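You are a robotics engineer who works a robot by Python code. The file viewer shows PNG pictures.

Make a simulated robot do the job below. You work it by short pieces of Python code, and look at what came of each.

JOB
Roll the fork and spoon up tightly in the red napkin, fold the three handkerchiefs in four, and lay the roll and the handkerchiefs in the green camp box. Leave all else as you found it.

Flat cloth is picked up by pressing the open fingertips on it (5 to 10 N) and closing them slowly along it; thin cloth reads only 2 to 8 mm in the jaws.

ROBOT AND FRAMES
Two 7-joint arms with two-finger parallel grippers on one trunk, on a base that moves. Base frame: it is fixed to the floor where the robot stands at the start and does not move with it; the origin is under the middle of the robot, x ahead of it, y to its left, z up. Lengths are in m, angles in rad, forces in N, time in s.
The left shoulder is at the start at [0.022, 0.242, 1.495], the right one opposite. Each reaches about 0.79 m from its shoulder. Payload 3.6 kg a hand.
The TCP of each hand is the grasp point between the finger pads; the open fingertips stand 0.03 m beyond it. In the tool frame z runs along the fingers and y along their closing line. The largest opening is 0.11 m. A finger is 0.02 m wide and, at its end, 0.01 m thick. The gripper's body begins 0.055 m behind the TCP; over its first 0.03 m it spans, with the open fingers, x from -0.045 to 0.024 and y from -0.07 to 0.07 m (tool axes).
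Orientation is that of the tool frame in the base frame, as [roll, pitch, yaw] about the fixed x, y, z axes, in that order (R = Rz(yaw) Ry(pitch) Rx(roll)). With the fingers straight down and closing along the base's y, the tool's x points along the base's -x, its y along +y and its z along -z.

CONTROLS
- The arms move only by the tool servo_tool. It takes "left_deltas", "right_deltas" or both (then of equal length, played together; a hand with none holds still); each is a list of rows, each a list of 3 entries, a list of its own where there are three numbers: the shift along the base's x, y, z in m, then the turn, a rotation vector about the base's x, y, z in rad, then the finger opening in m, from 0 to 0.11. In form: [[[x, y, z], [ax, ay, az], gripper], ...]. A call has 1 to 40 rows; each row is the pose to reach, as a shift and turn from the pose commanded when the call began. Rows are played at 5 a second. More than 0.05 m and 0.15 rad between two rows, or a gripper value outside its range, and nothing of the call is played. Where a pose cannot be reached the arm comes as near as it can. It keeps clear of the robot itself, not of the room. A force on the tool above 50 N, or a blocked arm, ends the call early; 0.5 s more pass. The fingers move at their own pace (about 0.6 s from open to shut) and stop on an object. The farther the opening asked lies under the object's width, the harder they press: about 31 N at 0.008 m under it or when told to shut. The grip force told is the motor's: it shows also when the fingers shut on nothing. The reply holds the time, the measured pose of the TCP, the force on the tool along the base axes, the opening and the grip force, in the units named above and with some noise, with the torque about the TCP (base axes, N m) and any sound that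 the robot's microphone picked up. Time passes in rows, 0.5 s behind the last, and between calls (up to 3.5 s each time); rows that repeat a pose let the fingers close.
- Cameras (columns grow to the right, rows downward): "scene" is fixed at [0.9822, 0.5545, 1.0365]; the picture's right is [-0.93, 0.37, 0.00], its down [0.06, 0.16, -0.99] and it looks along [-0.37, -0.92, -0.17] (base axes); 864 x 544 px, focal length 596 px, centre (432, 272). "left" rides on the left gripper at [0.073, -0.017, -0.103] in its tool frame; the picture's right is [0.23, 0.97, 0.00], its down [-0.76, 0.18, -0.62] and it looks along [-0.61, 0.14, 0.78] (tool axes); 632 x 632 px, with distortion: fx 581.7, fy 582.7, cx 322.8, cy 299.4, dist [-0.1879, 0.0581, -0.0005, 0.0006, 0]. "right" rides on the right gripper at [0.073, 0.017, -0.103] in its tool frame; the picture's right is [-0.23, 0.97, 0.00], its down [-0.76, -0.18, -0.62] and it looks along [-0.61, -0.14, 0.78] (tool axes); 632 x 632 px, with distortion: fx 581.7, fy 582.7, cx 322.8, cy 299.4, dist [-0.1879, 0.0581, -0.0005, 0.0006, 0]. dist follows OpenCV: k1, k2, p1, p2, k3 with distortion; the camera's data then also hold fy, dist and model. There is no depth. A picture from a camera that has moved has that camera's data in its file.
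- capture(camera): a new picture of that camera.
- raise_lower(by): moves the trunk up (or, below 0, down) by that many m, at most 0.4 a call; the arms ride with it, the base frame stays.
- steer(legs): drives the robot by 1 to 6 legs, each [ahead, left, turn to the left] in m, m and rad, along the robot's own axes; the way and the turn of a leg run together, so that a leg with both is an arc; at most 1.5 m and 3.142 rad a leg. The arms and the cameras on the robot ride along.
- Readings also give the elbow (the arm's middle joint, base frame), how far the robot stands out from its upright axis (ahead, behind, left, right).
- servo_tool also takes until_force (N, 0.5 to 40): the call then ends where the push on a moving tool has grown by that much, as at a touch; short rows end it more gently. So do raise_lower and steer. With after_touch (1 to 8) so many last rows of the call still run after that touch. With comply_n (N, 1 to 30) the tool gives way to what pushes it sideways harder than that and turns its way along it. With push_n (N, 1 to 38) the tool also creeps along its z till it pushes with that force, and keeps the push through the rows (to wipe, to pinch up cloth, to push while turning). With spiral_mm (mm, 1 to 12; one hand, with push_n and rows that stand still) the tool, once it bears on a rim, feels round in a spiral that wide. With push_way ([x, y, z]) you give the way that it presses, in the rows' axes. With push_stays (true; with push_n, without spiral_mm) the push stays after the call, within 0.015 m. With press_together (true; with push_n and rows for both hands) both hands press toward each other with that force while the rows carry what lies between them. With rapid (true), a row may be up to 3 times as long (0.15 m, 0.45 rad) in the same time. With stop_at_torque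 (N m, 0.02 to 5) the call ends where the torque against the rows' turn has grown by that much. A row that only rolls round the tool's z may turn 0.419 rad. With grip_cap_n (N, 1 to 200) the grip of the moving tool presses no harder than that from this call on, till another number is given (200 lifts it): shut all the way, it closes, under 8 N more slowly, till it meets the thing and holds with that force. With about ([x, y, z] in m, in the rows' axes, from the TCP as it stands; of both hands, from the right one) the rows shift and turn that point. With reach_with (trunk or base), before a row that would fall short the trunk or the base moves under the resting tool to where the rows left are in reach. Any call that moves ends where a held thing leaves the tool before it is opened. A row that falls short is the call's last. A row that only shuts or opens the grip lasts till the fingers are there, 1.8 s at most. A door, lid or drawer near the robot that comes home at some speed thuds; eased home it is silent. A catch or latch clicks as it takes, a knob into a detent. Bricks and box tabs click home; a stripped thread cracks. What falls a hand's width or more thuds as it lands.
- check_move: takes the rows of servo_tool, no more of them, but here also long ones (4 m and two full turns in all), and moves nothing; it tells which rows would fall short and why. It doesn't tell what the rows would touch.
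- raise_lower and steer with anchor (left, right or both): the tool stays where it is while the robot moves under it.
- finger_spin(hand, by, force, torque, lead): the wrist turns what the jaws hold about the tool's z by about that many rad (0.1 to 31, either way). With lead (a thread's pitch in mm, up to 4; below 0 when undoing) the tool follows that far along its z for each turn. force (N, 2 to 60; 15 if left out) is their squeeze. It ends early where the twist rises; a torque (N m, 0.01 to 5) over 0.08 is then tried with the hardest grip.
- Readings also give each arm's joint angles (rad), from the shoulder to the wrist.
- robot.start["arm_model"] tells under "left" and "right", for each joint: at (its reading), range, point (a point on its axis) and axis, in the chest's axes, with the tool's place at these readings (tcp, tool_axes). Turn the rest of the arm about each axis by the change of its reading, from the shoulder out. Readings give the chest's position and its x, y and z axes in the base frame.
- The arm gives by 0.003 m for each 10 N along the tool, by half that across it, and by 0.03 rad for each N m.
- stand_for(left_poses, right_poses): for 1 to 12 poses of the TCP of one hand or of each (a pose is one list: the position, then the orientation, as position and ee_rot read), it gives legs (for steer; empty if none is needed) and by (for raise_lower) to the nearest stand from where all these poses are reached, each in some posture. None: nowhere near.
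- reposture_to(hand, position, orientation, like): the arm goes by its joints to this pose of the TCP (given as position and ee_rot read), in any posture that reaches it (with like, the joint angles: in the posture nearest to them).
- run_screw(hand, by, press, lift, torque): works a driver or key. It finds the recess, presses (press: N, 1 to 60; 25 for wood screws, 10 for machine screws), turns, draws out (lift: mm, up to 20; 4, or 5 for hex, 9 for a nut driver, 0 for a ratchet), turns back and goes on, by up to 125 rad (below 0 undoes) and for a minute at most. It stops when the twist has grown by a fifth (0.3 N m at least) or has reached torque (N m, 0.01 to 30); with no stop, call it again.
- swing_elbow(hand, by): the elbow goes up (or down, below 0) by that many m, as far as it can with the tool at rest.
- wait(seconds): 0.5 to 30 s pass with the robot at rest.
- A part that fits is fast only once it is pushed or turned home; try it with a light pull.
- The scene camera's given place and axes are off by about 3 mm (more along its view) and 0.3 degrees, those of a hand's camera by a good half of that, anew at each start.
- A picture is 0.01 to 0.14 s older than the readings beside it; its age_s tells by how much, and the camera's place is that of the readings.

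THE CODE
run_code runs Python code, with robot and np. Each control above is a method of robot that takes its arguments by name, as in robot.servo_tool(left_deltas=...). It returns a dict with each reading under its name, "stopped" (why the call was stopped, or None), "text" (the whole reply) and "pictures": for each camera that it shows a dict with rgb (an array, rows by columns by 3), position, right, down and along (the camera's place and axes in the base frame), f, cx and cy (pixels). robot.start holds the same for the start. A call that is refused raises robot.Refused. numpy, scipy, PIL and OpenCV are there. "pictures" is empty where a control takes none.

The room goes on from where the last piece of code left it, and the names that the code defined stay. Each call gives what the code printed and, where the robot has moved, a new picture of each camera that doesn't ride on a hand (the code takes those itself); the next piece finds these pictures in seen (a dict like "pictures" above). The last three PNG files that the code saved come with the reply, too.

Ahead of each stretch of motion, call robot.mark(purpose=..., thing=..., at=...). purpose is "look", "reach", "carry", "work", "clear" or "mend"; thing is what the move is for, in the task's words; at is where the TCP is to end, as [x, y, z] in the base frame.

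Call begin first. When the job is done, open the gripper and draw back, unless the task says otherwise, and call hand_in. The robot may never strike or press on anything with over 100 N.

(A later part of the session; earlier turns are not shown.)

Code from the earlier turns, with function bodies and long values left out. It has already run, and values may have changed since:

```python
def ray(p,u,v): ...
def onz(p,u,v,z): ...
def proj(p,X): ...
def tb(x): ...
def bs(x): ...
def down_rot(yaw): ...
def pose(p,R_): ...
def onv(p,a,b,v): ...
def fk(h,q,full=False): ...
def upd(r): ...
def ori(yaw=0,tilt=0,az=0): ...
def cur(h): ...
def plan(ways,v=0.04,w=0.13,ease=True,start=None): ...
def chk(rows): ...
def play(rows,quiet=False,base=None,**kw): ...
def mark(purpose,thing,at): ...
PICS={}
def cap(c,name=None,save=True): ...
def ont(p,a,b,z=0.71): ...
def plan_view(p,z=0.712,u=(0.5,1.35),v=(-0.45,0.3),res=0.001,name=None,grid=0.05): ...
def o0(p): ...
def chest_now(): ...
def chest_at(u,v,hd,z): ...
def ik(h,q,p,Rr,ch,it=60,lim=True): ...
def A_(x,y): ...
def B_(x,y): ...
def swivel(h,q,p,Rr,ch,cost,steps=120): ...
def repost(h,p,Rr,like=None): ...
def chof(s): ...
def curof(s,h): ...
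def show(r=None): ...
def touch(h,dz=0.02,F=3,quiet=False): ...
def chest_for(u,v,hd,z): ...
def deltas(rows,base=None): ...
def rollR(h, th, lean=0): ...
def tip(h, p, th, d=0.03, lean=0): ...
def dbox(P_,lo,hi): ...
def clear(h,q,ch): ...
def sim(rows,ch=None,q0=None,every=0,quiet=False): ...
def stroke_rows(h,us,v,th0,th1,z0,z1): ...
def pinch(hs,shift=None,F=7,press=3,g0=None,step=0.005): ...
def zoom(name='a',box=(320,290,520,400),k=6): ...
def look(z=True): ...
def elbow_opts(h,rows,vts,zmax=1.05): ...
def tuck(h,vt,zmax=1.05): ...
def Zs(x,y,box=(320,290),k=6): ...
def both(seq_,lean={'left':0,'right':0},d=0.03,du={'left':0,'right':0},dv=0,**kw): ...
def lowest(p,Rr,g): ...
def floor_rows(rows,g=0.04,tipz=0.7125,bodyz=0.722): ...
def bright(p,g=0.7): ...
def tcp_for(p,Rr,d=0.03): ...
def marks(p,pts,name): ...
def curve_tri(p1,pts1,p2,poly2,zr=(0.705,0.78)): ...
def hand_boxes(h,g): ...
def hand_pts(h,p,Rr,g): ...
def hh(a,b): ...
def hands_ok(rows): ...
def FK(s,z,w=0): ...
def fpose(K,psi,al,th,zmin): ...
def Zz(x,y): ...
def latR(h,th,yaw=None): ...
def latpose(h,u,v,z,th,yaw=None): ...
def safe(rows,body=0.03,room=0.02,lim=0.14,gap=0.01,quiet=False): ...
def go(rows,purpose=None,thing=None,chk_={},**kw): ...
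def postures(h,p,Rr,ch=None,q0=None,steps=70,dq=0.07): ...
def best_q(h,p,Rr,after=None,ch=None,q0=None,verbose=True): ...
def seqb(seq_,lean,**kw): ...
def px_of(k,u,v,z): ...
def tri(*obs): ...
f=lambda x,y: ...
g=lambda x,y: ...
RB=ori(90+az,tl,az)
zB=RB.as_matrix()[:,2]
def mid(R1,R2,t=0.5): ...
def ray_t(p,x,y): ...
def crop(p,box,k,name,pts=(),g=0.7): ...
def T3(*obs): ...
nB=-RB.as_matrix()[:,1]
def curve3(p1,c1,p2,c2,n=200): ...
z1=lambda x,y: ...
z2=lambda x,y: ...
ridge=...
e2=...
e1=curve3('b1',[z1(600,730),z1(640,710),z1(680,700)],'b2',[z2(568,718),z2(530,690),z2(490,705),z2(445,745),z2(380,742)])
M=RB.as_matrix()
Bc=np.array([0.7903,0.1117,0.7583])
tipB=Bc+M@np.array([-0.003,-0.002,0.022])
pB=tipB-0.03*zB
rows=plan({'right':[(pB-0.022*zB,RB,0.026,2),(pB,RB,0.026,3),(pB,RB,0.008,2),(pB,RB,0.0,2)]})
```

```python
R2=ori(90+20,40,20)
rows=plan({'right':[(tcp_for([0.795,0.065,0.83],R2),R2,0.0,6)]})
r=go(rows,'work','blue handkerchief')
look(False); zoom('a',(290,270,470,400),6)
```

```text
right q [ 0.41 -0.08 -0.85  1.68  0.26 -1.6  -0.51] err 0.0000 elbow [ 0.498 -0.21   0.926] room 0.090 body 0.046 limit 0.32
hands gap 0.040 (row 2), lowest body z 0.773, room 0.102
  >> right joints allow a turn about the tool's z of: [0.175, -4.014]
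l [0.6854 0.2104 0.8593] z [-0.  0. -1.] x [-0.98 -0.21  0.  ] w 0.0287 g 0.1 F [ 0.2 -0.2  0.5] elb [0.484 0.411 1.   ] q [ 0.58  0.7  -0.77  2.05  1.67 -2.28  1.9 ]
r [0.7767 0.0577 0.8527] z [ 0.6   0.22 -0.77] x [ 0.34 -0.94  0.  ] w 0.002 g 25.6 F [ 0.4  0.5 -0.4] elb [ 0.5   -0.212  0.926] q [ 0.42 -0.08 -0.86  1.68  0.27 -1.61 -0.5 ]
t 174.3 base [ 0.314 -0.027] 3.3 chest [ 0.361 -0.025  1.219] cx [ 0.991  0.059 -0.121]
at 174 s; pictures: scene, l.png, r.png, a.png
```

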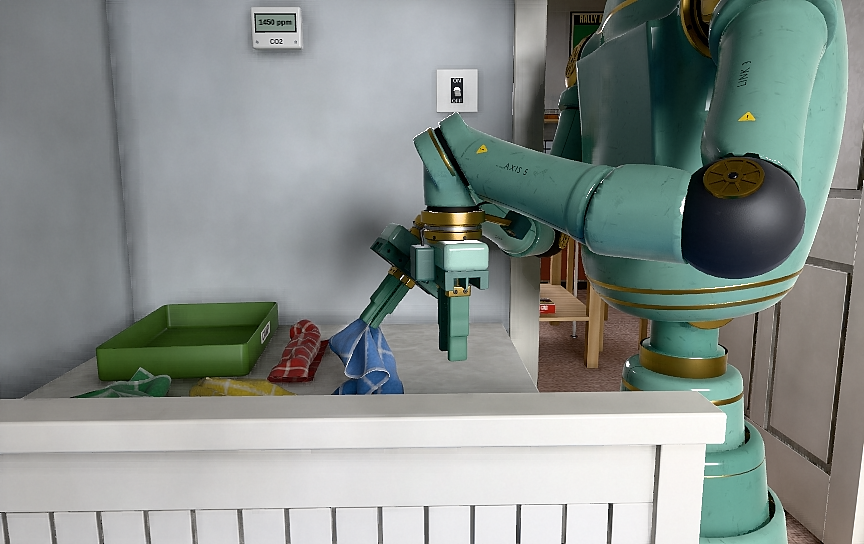

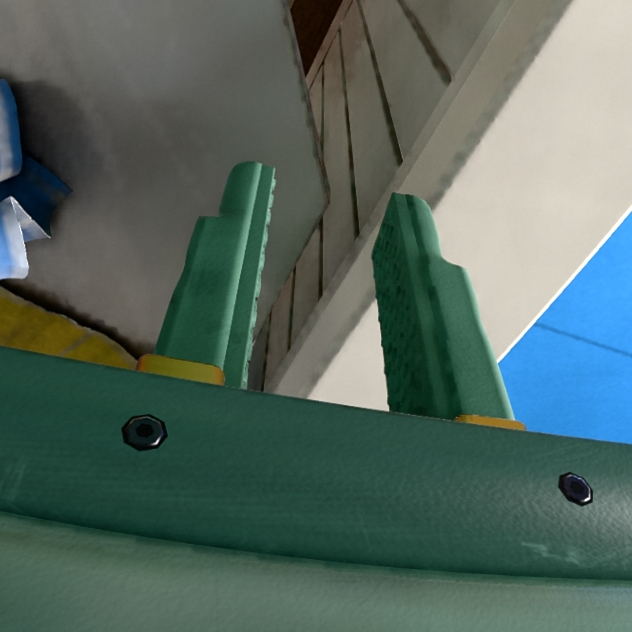

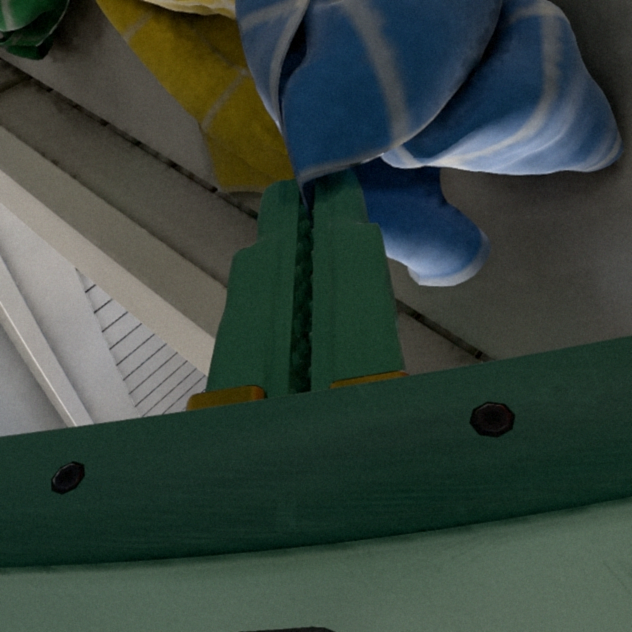

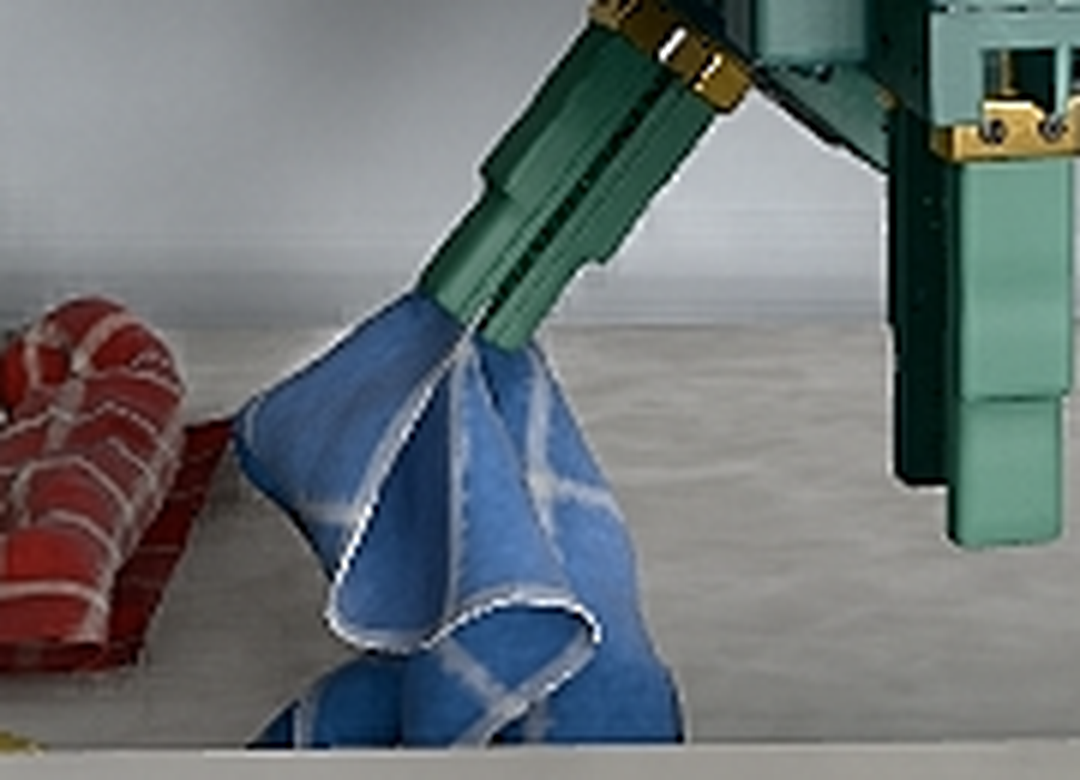

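```python
print(ont(PICS['l'],72,190,0.711),ont(PICS['l'],10,82,0.72),ont(PICS['l'],50,237,0.77))
print(ont(PICS['r'],620,155,0.72),ont(PICS['r'],430,285,0.77))
crop('l',(0,40,160,320),4,'o1',g=0.55);crop('r',(220,0,632,320),2.5,'o2',g=0.55);
```

```text
[0.7882 0.1222 0.711 ] [0.7401 0.0864 0.72  ] [0.7736 0.131  0.77  ]
[0.7434 0.0796 0.72  ] [0.7833 0.1391 0.77  ]
at 174 s; pictures: o1.png, o2.png
```

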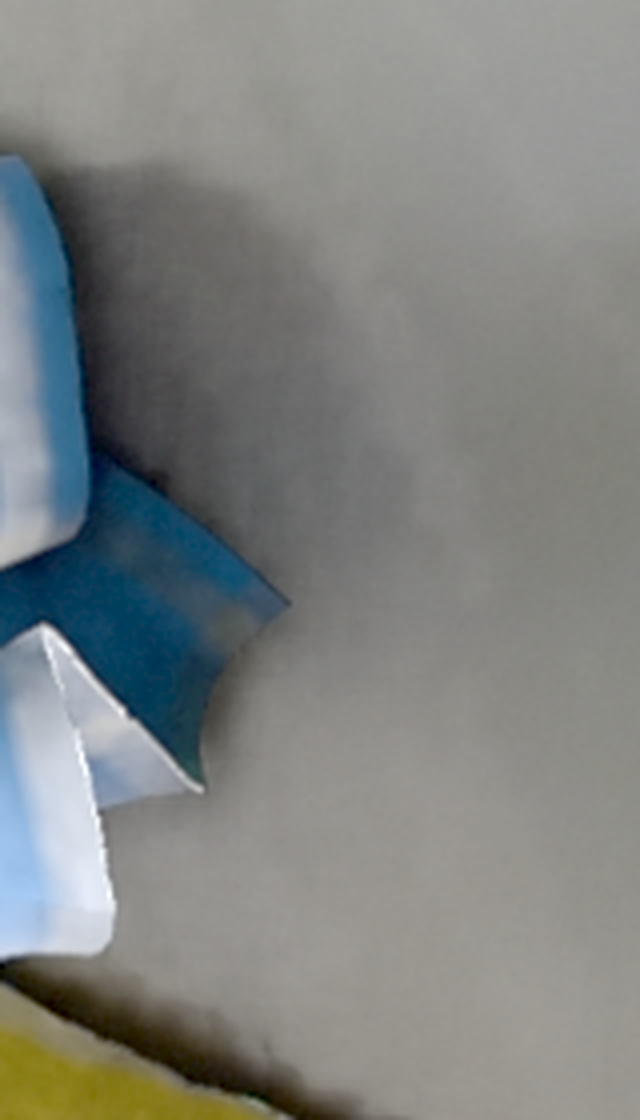

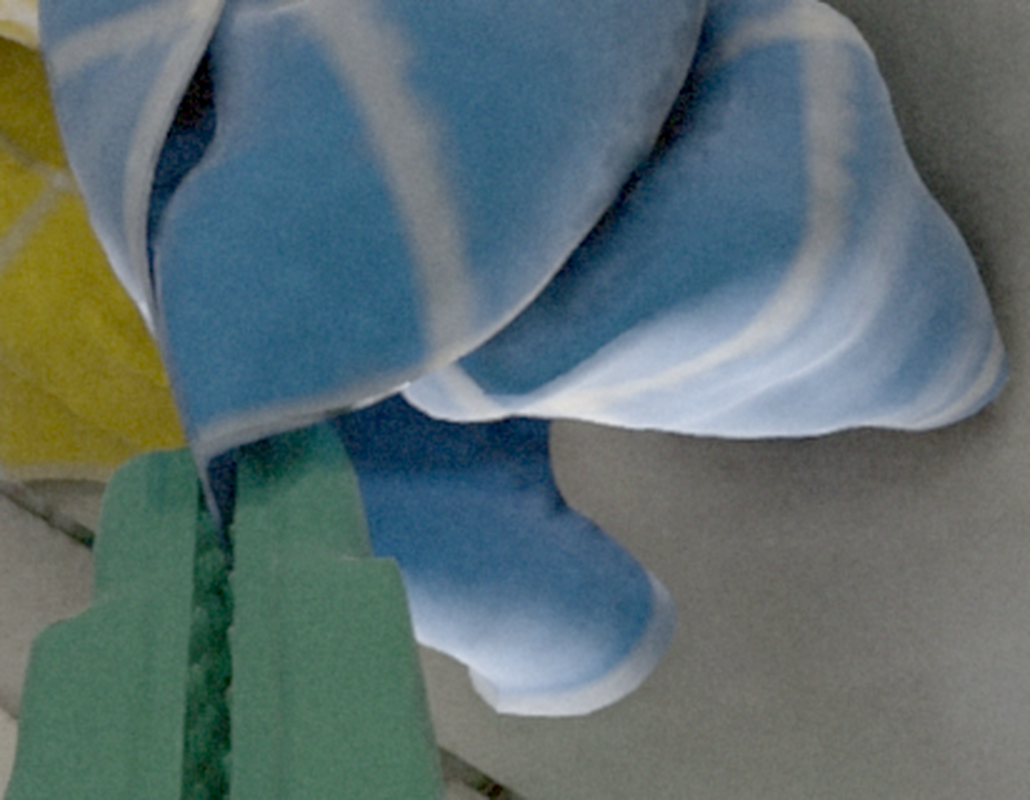

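```python
R3=ori(90+10,40,10)
rows=plan({'right':[(tcp_for([0.785,0.0,0.80],R3),R3,0.0,4),(tcp_for([0.775,-0.075,0.78],R3),R3,0.0,4)],'left':[([0.73,0.17,0.85],ori(-20),0.028),([0.765,0.085,0.83],ori(-50),0.028)]})
r=go(rows,'work','blue handkerchief')
if r: look(False); zoom('a',(290,270,470,400),6)
```

```text
right q [ 0.21  0.24 -0.76  1.9   0.22 -1.49 -0.41] err 0.0000 elbow [ 0.447 -0.316  0.912] room 0.017 body 0.049 limit 0.34
left q [ 0.74  0.24 -0.88  1.58  1.45 -2.26  0.76] err 0.0000 elbow [0.557 0.282 0.977] room 0.116 body 0.134 limit 0.50
NOT SAFE right (np.float64(0.0), np.float64(0.017), np.float64(0.049), np.float64(0.34))
hands gap 0.053 (row 0), lowest body z 0.798, room 0.034
at 174 s; pictures: none, as the robot has not moved
```

```python
R3=ori(90+8,26,8)
rows=plan({'right':[(tcp_for([0.79,0.0,0.80],mid(R2,R3)),mid(R2,R3),0.0,4),(tcp_for([0.785,-0.075,0.78],R3),R3,0.0,4)],'left':[([0.73,0.18,0.85],ori(-20),0.028),([0.77,0.095,0.83],ori(-50),0.028)]})
r=go(rows,'work','blue handkerchief')
if r: look(False); zoom('a',(290,270,470,400),6)
```

```text
right q [ 0.28  0.06 -0.59  1.8   0.49 -1.82 -0.48] err 0.0002 elbow [ 0.469 -0.264  0.912] room 0.068 body 0.050 limit 0.34
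left q [ 0.75  0.26 -0.86  1.57  1.45 -2.26  0.73] err 0.0000 elbow [0.557 0.287 0.978] room 0.117 body 0.137 limit 0.50
hands gap 0.056 (row 0), lowest body z 0.824, room 0.032
  >> left joints allow a turn about the tool's z of: [3.665, -2.618]
  >> right joints allow a turn about the tool's z of: [0.524, -3.84]
l [0.7697 0.0953 0.8306] z [ 0. -0. -1.] x [-0.64  0.77 -0.  ] w 0.0287 g 0.1 F [0.1 0.  0.3] elb [0.557 0.289 0.98 ] q [ 0.75  0.26 -0.87  1.58  1.45 -2.24  0.74]
r [ 0.7717 -0.0762  0.8069] z [ 0.44  0.06 -0.9 ] x [ 0.14 -0.99 -0.  ] w 0.0022 g 24.9 F [ 0.2  0.4 -0.1] elb [ 0.467 -0.263  0.912] q [ 0.28  0.06 -0.59  1.8   0.48 -1.82 -0.48]
t 176.9 base [ 0.314 -0.027] 3.3 chest [ 0.36  -0.025  1.219] cx [ 0.991  0.059 -0.12 ]
at 177 s; pictures: scene, l.png, r.png, a.png
```

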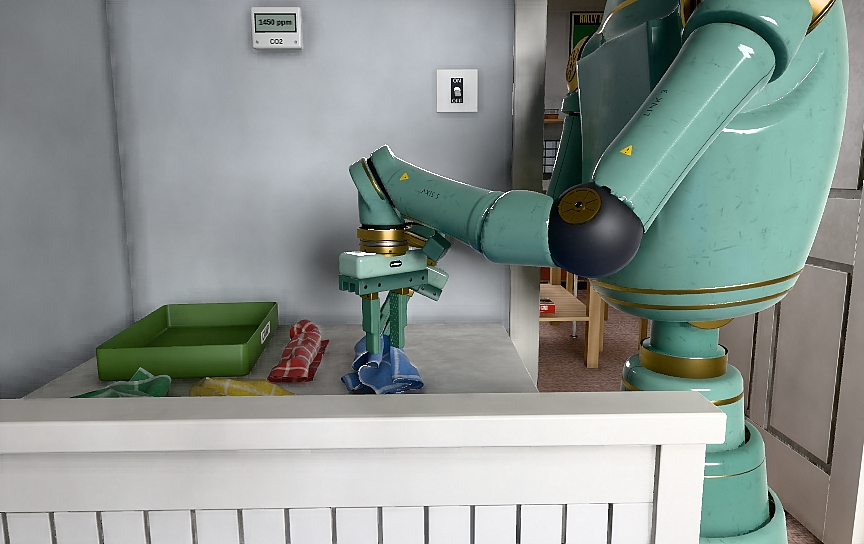

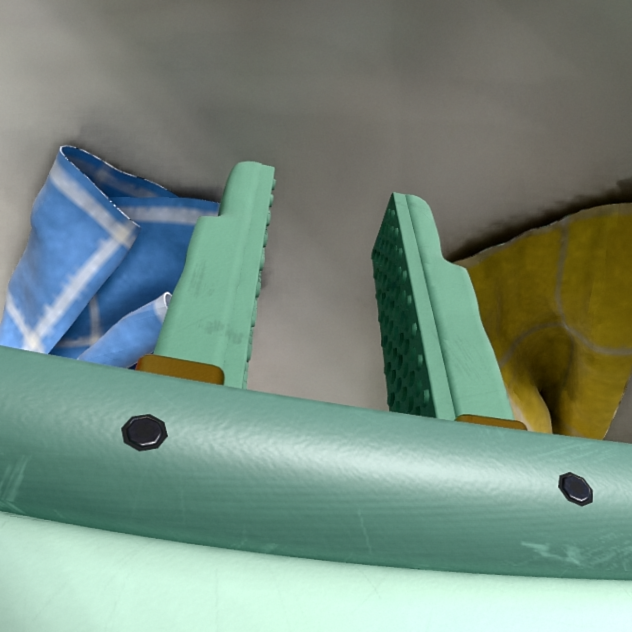

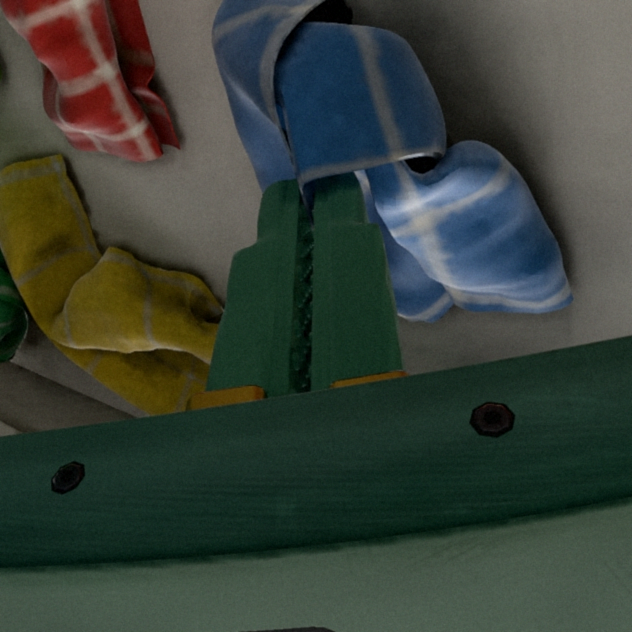

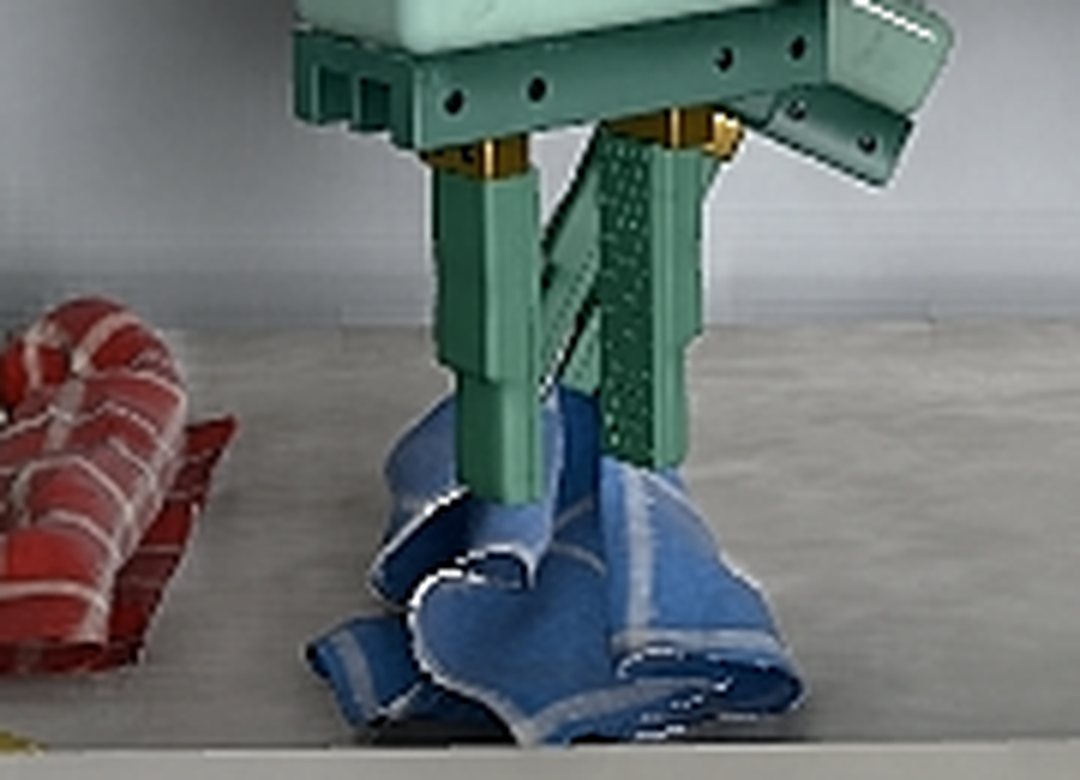

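```python
PICS['b4']=PICS['l']
print(ont(PICS['sz'],380,394,0.712),ont(PICS['l'],215,210,0.712),ont(PICS['l'],130,212,0.712))
plan_view(PICS['l'],z=0.713,u=(0.68,0.88),v=(-0.08,0.12),res=0.0003,grid=0.02,name='o1');
crop('sz',(335,345,435,400),10,'o2');
```

```text
[0.7832 0.0284 0.712 ] [0.7832 0.0267 0.712 ] [ 0.7603 -0.0045  0.712 ]
at 177 s; pictures: o1.png, o2.png
```

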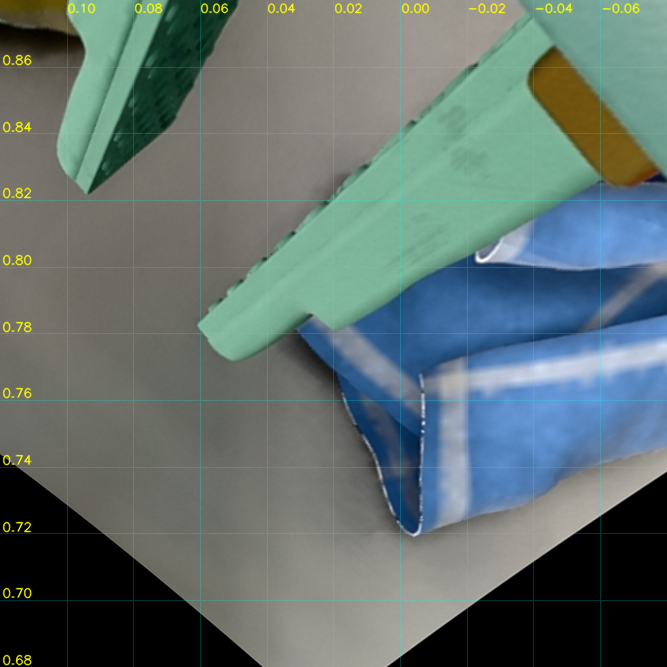

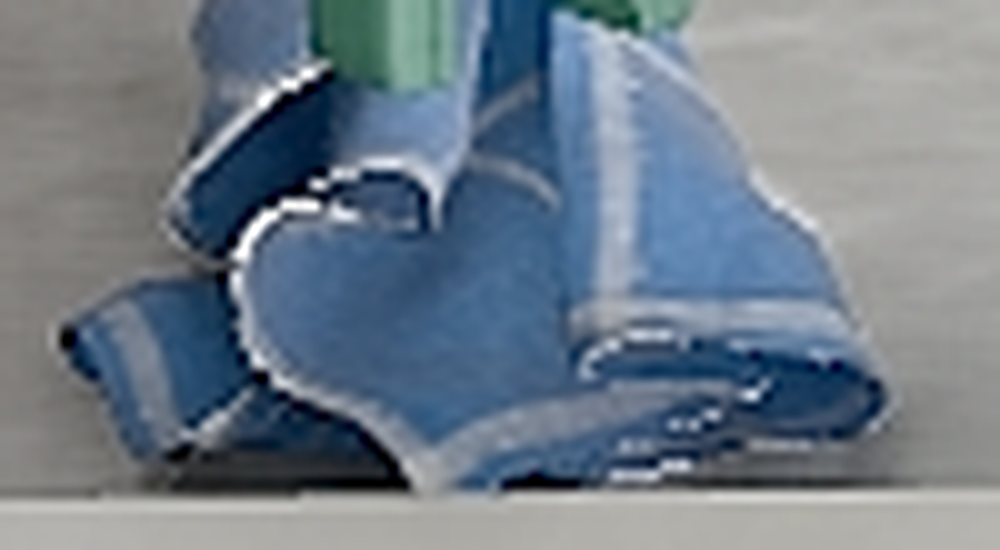

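```python
R4=ori(95,38,5)
for ln,th in [(50,0),(50,20),(40,20),(60,10)]:
    RL=rollR('left',th,ln)
    rows=plan({'right':[(tcp_for([0.80,-0.06,0.93],R4),R4,0.0,8)],'left':[(tcp_for([0.80,0.07,0.83],RL),RL,0.035)]})
    print(ln,th,safe(rows))
```

```text
right q [ 0.34 -0.12 -0.55  2.09  0.45 -2.18 -0.42] err 0.0000 elbow [ 0.483 -0.206  0.922] room 0.073 body 0.036 limit 0.28
left q [ 0.6   0.32 -0.47  1.39  1.83 -1.7  -0.76] err 0.0000 elbow [0.521 0.314 0.962] room 0.102 body 0.141 limit 0.69
hands gap 0.070 (row 0), lowest body z 0.829, room 0.036
50 0 True
right q [ 0.34 -0.12 -0.55  2.09  0.45 -2.18 -0.42] err 0.0000 elbow [ 0.483 -0.205  0.922] room 0.073 body 0.036 limit 0.28
left q [ 0.48  0.44 -0.53  1.59  1.66 -1.31 -1.08] err 0.0000 elbow [0.482 0.345 0.955] room 0.101 body 0.141 limit 0.70
hands gap 0.069 (row 0), lowest body z 0.816, room 0.023
50 20 True
right q [ 0.34 -0.12 -0.55  2.09  0.45 -2.18 -0.42] err 0.0000 elbow [ 0.483 -0.206  0.922] room 0.073 body 0.036 limit 0.28
left q [ 0.51  0.46 -0.62  1.7   1.44 -1.33 -0.83] err 0.0000 elbow [0.489 0.35  0.961] room 0.107 body 0.141 limit 0.69
hands gap 0.068 (row 0), lowest body z 0.838, room 0.049
40 20 True
right q [ 0.34 -0.12 -0.55  2.09  0.45 -2.18 -0.42] err 0.0000 elbow [ 0.483 -0.205  0.922] room 0.073 body 0.036 limit 0.28
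left q [ 0.51  0.35 -0.42  1.37  1.92 -1.53 -1.1 ] err 0.0000 elbow [0.498 0.321 0.952] room 0.093 body 0.142 limit 0.70
hands gap 0.070 (row 0), lowest body z 0.795, room 0.004
60 10 True
at 177 s; pictures: none, as the robot has not moved
```

```python
RL=rollR('left',10,48)
rows=plan({'right':[(tcp_for([0.80,-0.06,0.945],R4),R4,0.0,9)],'left':[(tcp_for([0.795,0.07,0.85],RL),RL,0.035)]})
r=go(rows,'reach','blue handkerchief')
if r: look(False); zoom('a',(290,220,470,400),6)
```

```text
right q [ 0.36 -0.16 -0.53  2.11  0.47 -2.24 -0.42] err 0.0000 elbow [ 0.487 -0.194  0.926] room 0.074 body 0.030 limit 0.24
left q [ 0.53  0.4  -0.49  1.6   1.72 -1.56 -0.79] err 0.0000 elbow [0.5   0.334 0.959] room 0.102 body 0.142 limit 0.70
hands gap 0.069 (row 0), lowest body z 0.840, room 0.055
  >> left joints allow a turn about the tool's z of: [2.094, -3.84]
  >> right joints allow a turn about the tool's z of: [0.0, -3.665]
l [0.7917 0.092  0.8693] z [ 0.11 -0.75 -0.66] x [ 0.13  0.67 -0.73] w 0.0348 g 0.1 F [0.2 0.1 0.1] elb [0.499 0.332 0.958] q [ 0.53  0.39 -0.48  1.59  1.72 -1.57 -0.8 ]
r [ 0.7817 -0.0613  0.9688] z [ 0.61  0.06 -0.79] x [ 0.09 -1.   -0.  ] w 0.0022 g 25.5 F [ 0.4  0.5 -0.3] elb [ 0.492 -0.202  0.926] q [ 0.37 -0.14 -0.55  2.11  0.5  -2.26 -0.38]
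t 179.3 base [ 0.314 -0.027] 3.3 chest [ 0.36  -0.025  1.219] cx [ 0.991  0.059 -0.12 ]
at 180 s; pictures: scene, l.png, r.png, a.png
```

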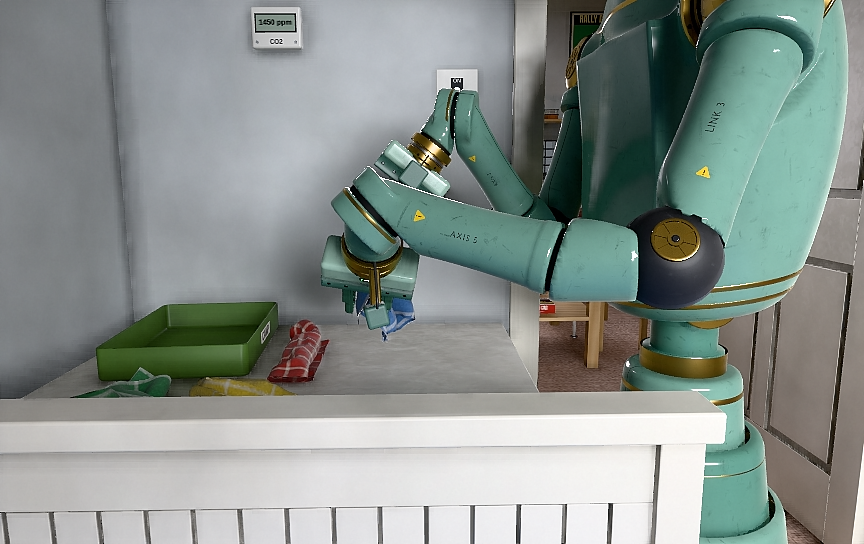

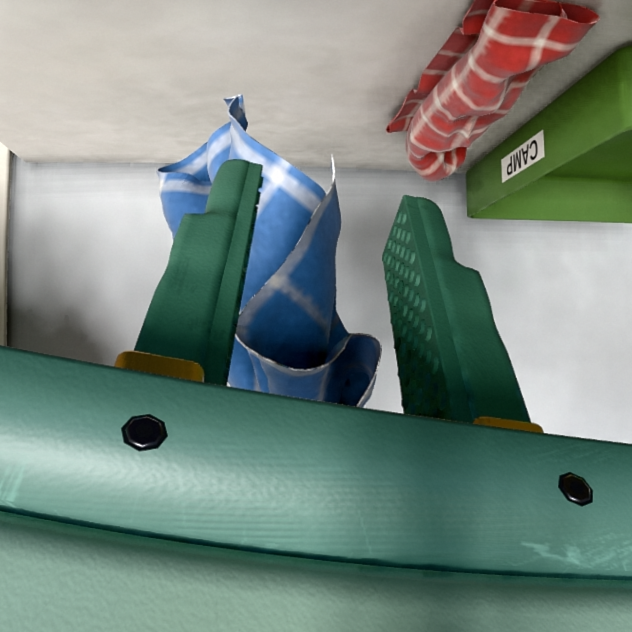

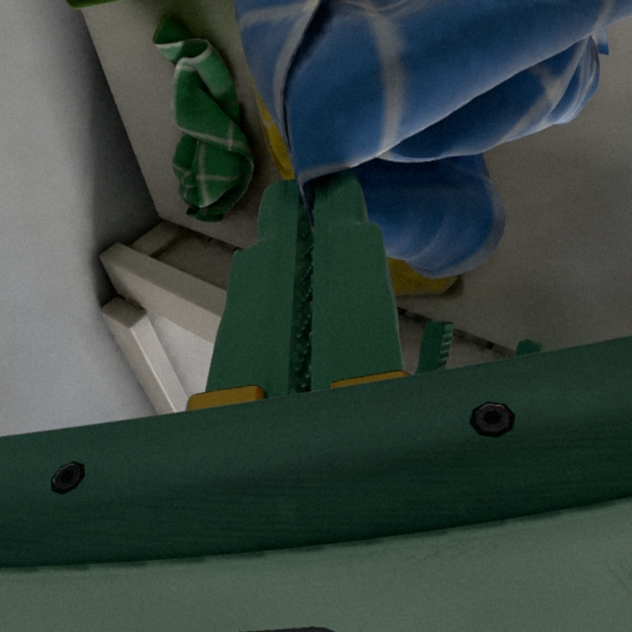

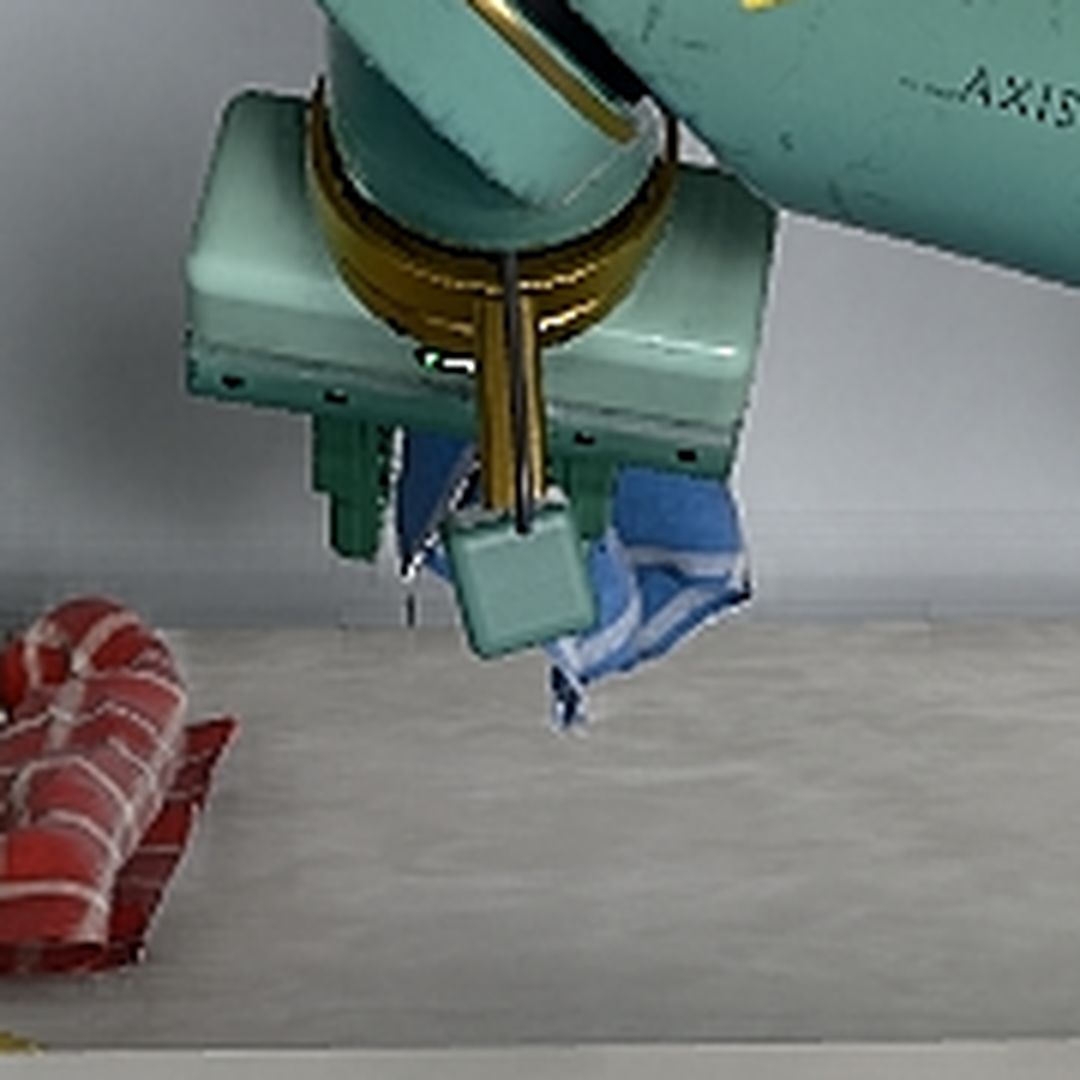

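```python
PICS['b5']=PICS['l'];PICS['b5s']=PICS['sz']
print(tb(PICS['l']['position']).round(3))
print(T3(('l',333,154),('sz',358.0,324.0)))
crop('l',(140,70,420,420),3.5,'o1');crop('sz',(335,280,425,350),12,'o2');
```

```text
[0.773 0.218 0.88 ]
(array([ 0.8811, -0.4929,  0.6726]), [0.0151, 0.0151])
at 180 s; pictures: o1.png, o2.png
```

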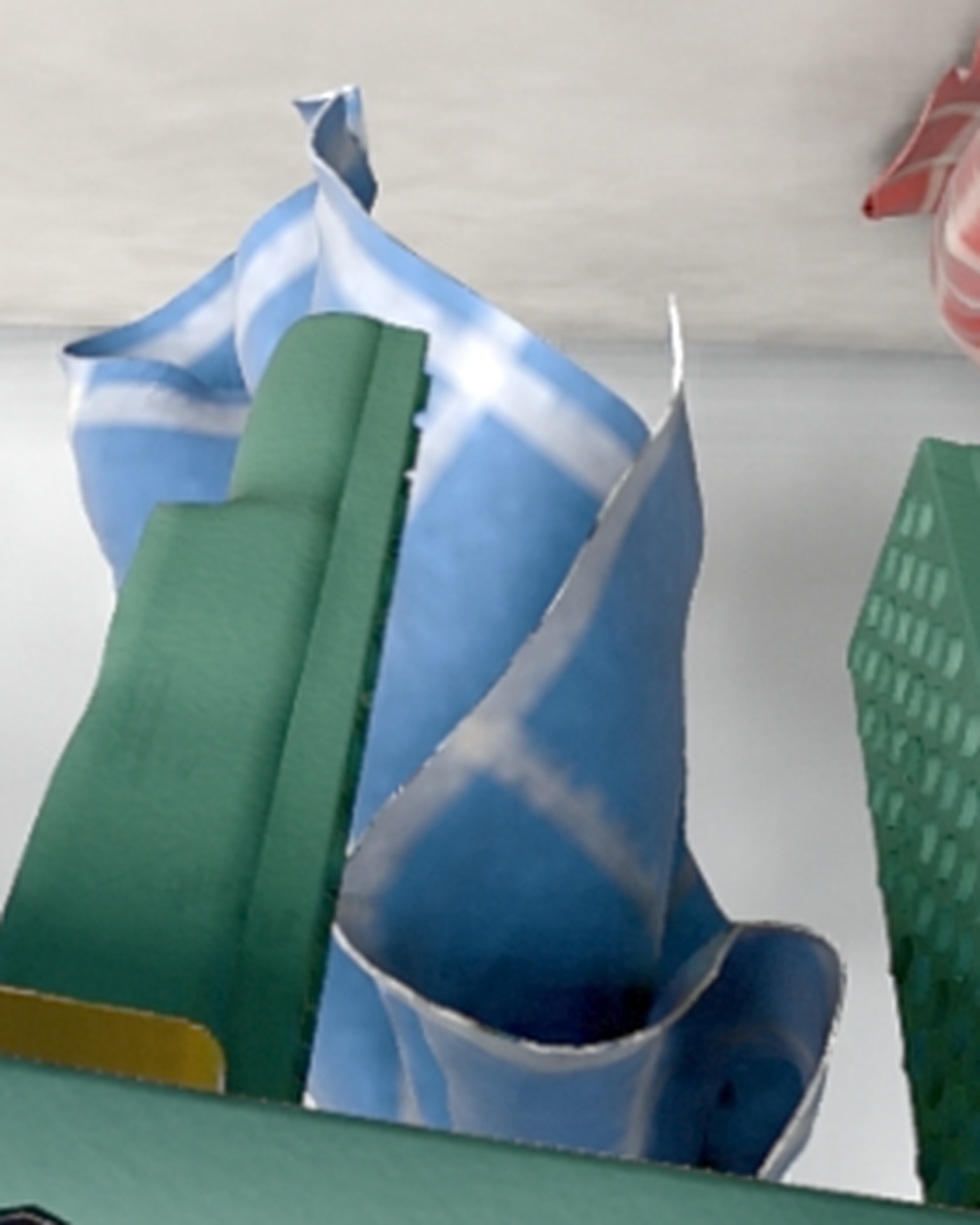

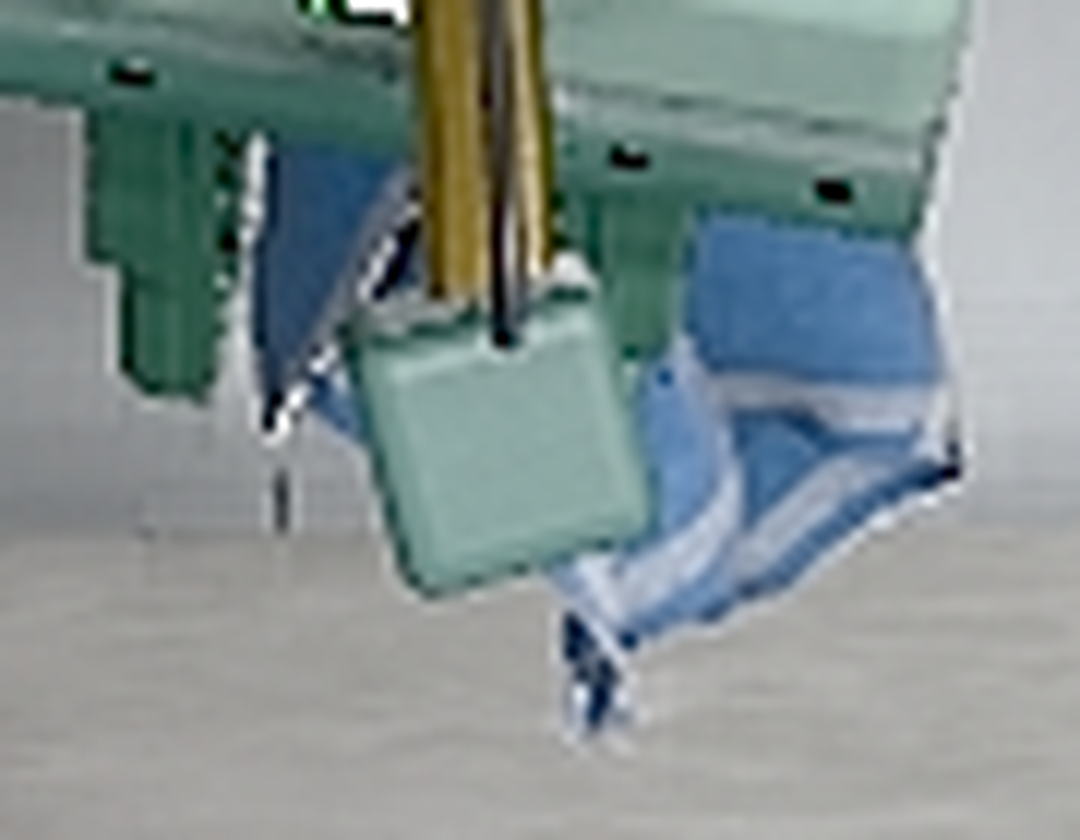

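```python
for v_ in (0.02,0,-0.02,-0.04,-0.06):
    print(v_,onv(PICS['l'],333,154,v_),onv(PICS['sz'],358,324,v_),'| D',onv(PICS['l'],241,95,v_),onv(PICS['sz'],385.5,341,v_),'| side',onv(PICS['l'],158,171,v_),onv(PICS['sz'],414.5,318.5,v_))
```

```text
0.02 [0.807 0.02  0.82 ] [0.814 0.02  0.816] | D [0.774 0.02  0.8  ] [0.775 0.02  0.79 ] | side [0.746 0.02  0.828] [0.732 0.02  0.824]
0 [0.81  0.    0.814] [0.816 0.    0.811] | D [0.774 0.    0.792] [0.776 0.    0.784] | side [0.743 0.    0.823] [0.732 0.    0.819]
-0.02 [ 0.813 -0.02   0.808] [ 0.818 -0.02   0.806] | D [ 0.774 -0.02   0.783] [ 0.777 -0.02   0.778] | side [ 0.741 -0.02   0.817] [ 0.732 -0.02   0.814]
-0.04 [ 0.817 -0.04   0.802] [ 0.82 -0.04  0.8 ] | D [ 0.774 -0.04   0.775] [ 0.778 -0.04   0.773] | side [ 0.738 -0.04   0.812] [ 0.732 -0.04   0.809]
-0.06 [ 0.82  -0.06   0.796] [ 0.823 -0.06   0.795] | D [ 0.774 -0.06   0.767] [ 0.779 -0.06   0.767] | side [ 0.735 -0.06   0.807] [ 0.733 -0.06   0.804]
at 180 s; pictures: none, as the robot has not moved
```

```python
RL=rollR('left',8,60)
rows=plan({'left':[(tcp_for([0.803,0.03,0.818],RL),RL,0.035,4)]})
r=go(rows,'reach','blue handkerchief')
if r: cap('left','l');PICS['b6']=PICS['l'];crop('l',(140,40,460,420),3,'o1');print(tb(PICS['l']['position']))
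```

```text
left q [ 0.53  0.24 -0.43  1.31  1.83 -1.52 -1.08] err 0.0000 elbow [0.507 0.289 0.947] room 0.086 body 0.125 limit 0.64
hands gap 0.135 (row 2), lowest body z 0.785, room 0.014
  >> left joints allow a turn about the tool's z of: [1.92, -4.712]
l [0.8002 0.0554 0.8327] z [ 0.07 -0.86 -0.5 ] x [ 0.12  0.5  -0.86] w 0.0348 g 0.0 F [ 0.2 -0.   0.7] elb [0.506 0.289 0.946] q [ 0.52  0.25 -0.44  1.32  1.83 -1.51 -1.08]
r [ 0.7818 -0.0614  0.9684] z [ 0.61  0.06 -0.79] x [ 0.09 -1.   -0.  ] w 0.0022 g 25.4 F [ 0.5  0.4 -0.4] elb [ 0.492 -0.202  0.926] q [ 0.37 -0.14 -0.55  2.11  0.5  -2.26 -0.38]
t 181.4 base [ 0.314 -0.027] 3.3 chest [ 0.361 -0.025  1.219] cx [ 0.991  0.059 -0.12 ]
[0.785 0.182 0.82 ]
at 181 s; pictures: scene, l.png, o1.png
```

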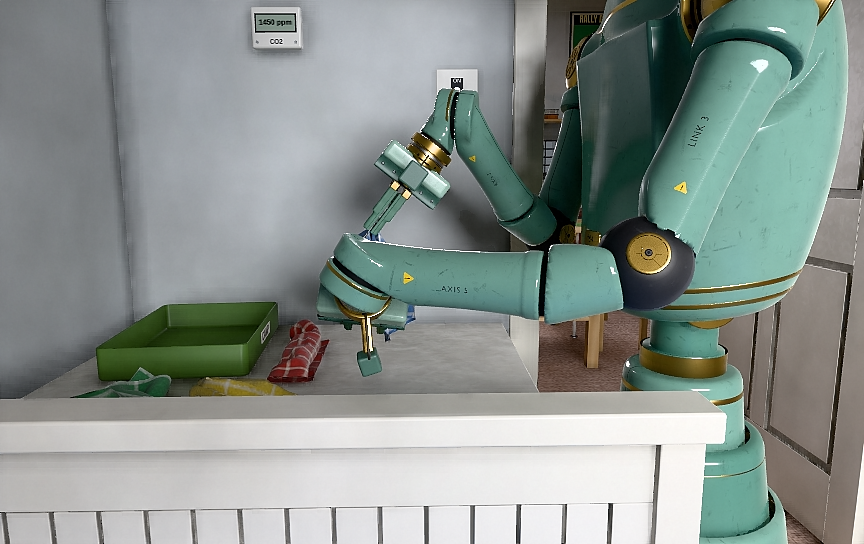

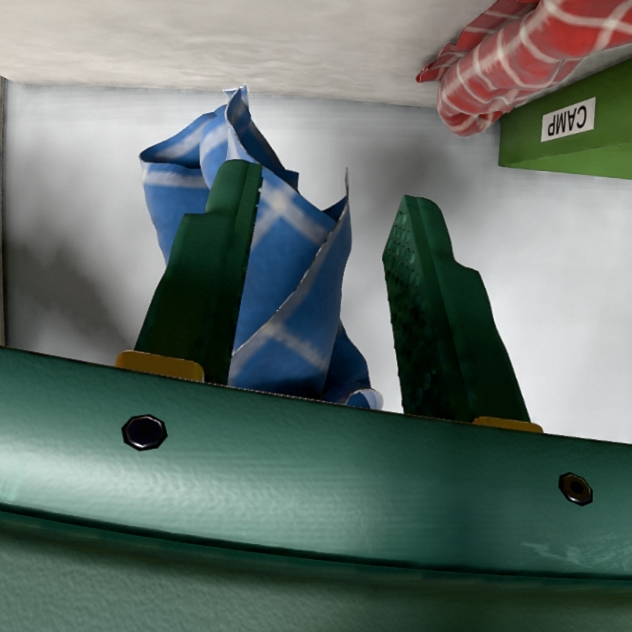

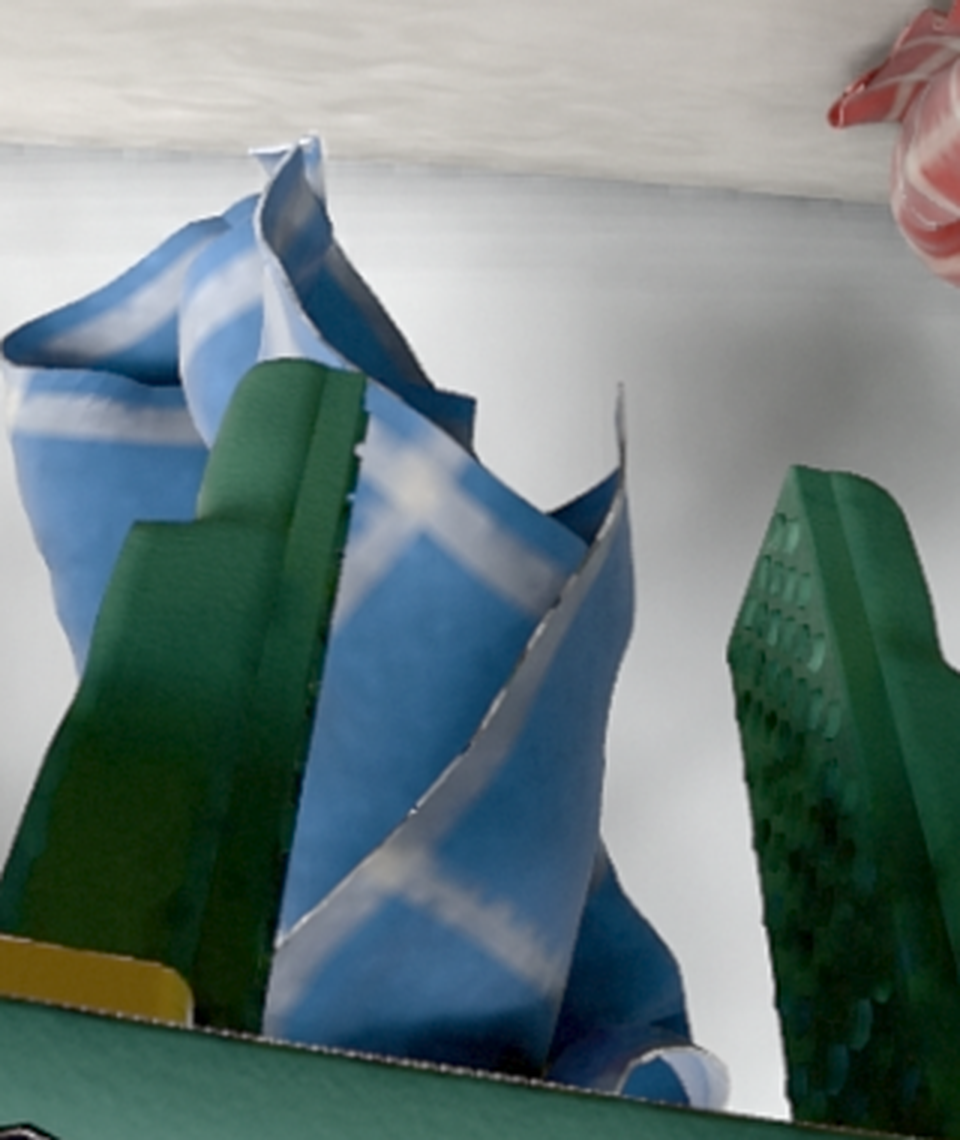

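```python
z5=lambda x,y:(140+x/3.5-.36,70+y/3.5-.36); z6=lambda x,y:(140+x/3-.33,40+y/3-.33)
print('A',T3(('b5',*z5(672,294)),('b6',*z6(621,382))))
print('AB stripe',T3(('b5',*z5(482,745)),('b6',*z6(392,872))))
print('other cross',T3(('b5',*z5(483,370)),('b6',*z6(418,490))))
print('D',T3(('b5',*z5(293,101)),('b6',*z6(250,151))))
print('side',T3(('b5',*z5(62,352)),('b6',*z6(2,350))))
print('stripe end',T3(('b5',*z5(655,905)),('b6',*z6(555,985))))
for x in curve3('b6',[z6(600,540),z6(560,600),z6(500,700),z6(440,780)],'b5',[z5(680,390),z5(650,440),z5(600,510),z5(550,610),z5(500,680),z5(440,745),z5(350,850)]): print('hemAB',x)
for x in curve3('b6',[z6(480,465),z6(520,495),z6(550,514)],'b5',[z5(420,260),z5(520,325),z5(600,390),z5(645,430)]): print('hem other',x)
```

```text
A (array([ 0.8154, -0.0247,  0.8046]), [0.0021, 0.0021])
AB stripe (array([ 0.7917, -0.0244,  0.8627]), [0.0012, 0.0012])
other cross (array([ 0.7918, -0.021 ,  0.8174]), [0.0017, 0.0017])
D (array([ 0.7683, -0.0491,  0.774 ]), [0.0026, 0.0026])
side (array([ 0.7295, -0.101 ,  0.7964]), [0.0014, 0.0014])
stripe end (array([ 0.816 , -0.0491,  0.8824]), [0.0014, 0.0014])
hemAB (array([ 0.8126, -0.0083,  0.8223]), 0.0007, np.float64(0.03))
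hemAB (array([0.808 , 0.0011, 0.8284]), 0.0, np.float64(0.63))
hemAB (array([0.8015, 0.0093, 0.8383]), 0.0001, np.float64(1.78))
hemAB (array([0.7965, 0.0042, 0.8474]), 0.0002, np.float64(2.77))
hem other (array([ 0.8012, -0.0295,  0.8139]), 0.0002, np.float64(1.57))
hem other (array([ 0.8064, -0.0324,  0.8173]), 0.0001, np.float64(2.13))
hem other (array([ 0.8112, -0.0379,  0.8195]), 0.0001, np.float64(2.82))
at 181 s; pictures: none, as the robot has not moved
```

```python
Ac=onv(PICS['b6'],*z6(621,382),-0.025);print(Ac)
RL=rollR('left',3,62);M=RL.as_matrix()
tipA=Ac-M@np.array([0.004,0.0,-0.014]);pA=tipA-0.03*M[:,2]
rows=plan({'left':[(pA-0.03*M[:,2],RL,0.024,2),(pA,RL,0.024,4)]})
r=go(rows,'reach','blue handkerchief')
if r: cap('left','l');PICS['b7']=PICS['l'];crop('l',(180,60,460,380),3.5,'o1',[Ac])
```

```text
[ 0.817 -0.025  0.803]
left q [ 0.63  0.07 -0.48  1.05  1.78 -1.45 -1.13] err 0.0002 elbow [0.539 0.236 0.957] room 0.087 body 0.102 limit 0.47
hands gap 0.087 (row 4), lowest body z 0.764, room 0.031
  >> left joints allow a turn about the tool's z of: [1.745, -4.189]
l [ 0.8172 -0.0121  0.8142] z [ 0.02 -0.88 -0.47] x [ 0.04  0.47 -0.88] w 0.0238 g 0.1 F [0.3 0.1 0.6] elb [0.54  0.237 0.958] q [ 0.63  0.07 -0.49  1.04  1.79 -1.45 -1.13]
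r [ 0.7818 -0.0615  0.9684] z [ 0.61  0.06 -0.79] x [ 0.09 -1.   -0.  ] w 0.0022 g 25.7 F [ 0.4  0.3 -0.2] elb [ 0.492 -0.202  0.926] q [ 0.37 -0.14 -0.55  2.11  0.5  -2.26 -0.38]
t 182.9 base [ 0.314 -0.027] 3.3 chest [ 0.361 -0.025  1.219] cx [ 0.991  0.059 -0.12 ]
at 183 s; pictures: scene, l.png, o1.png
```

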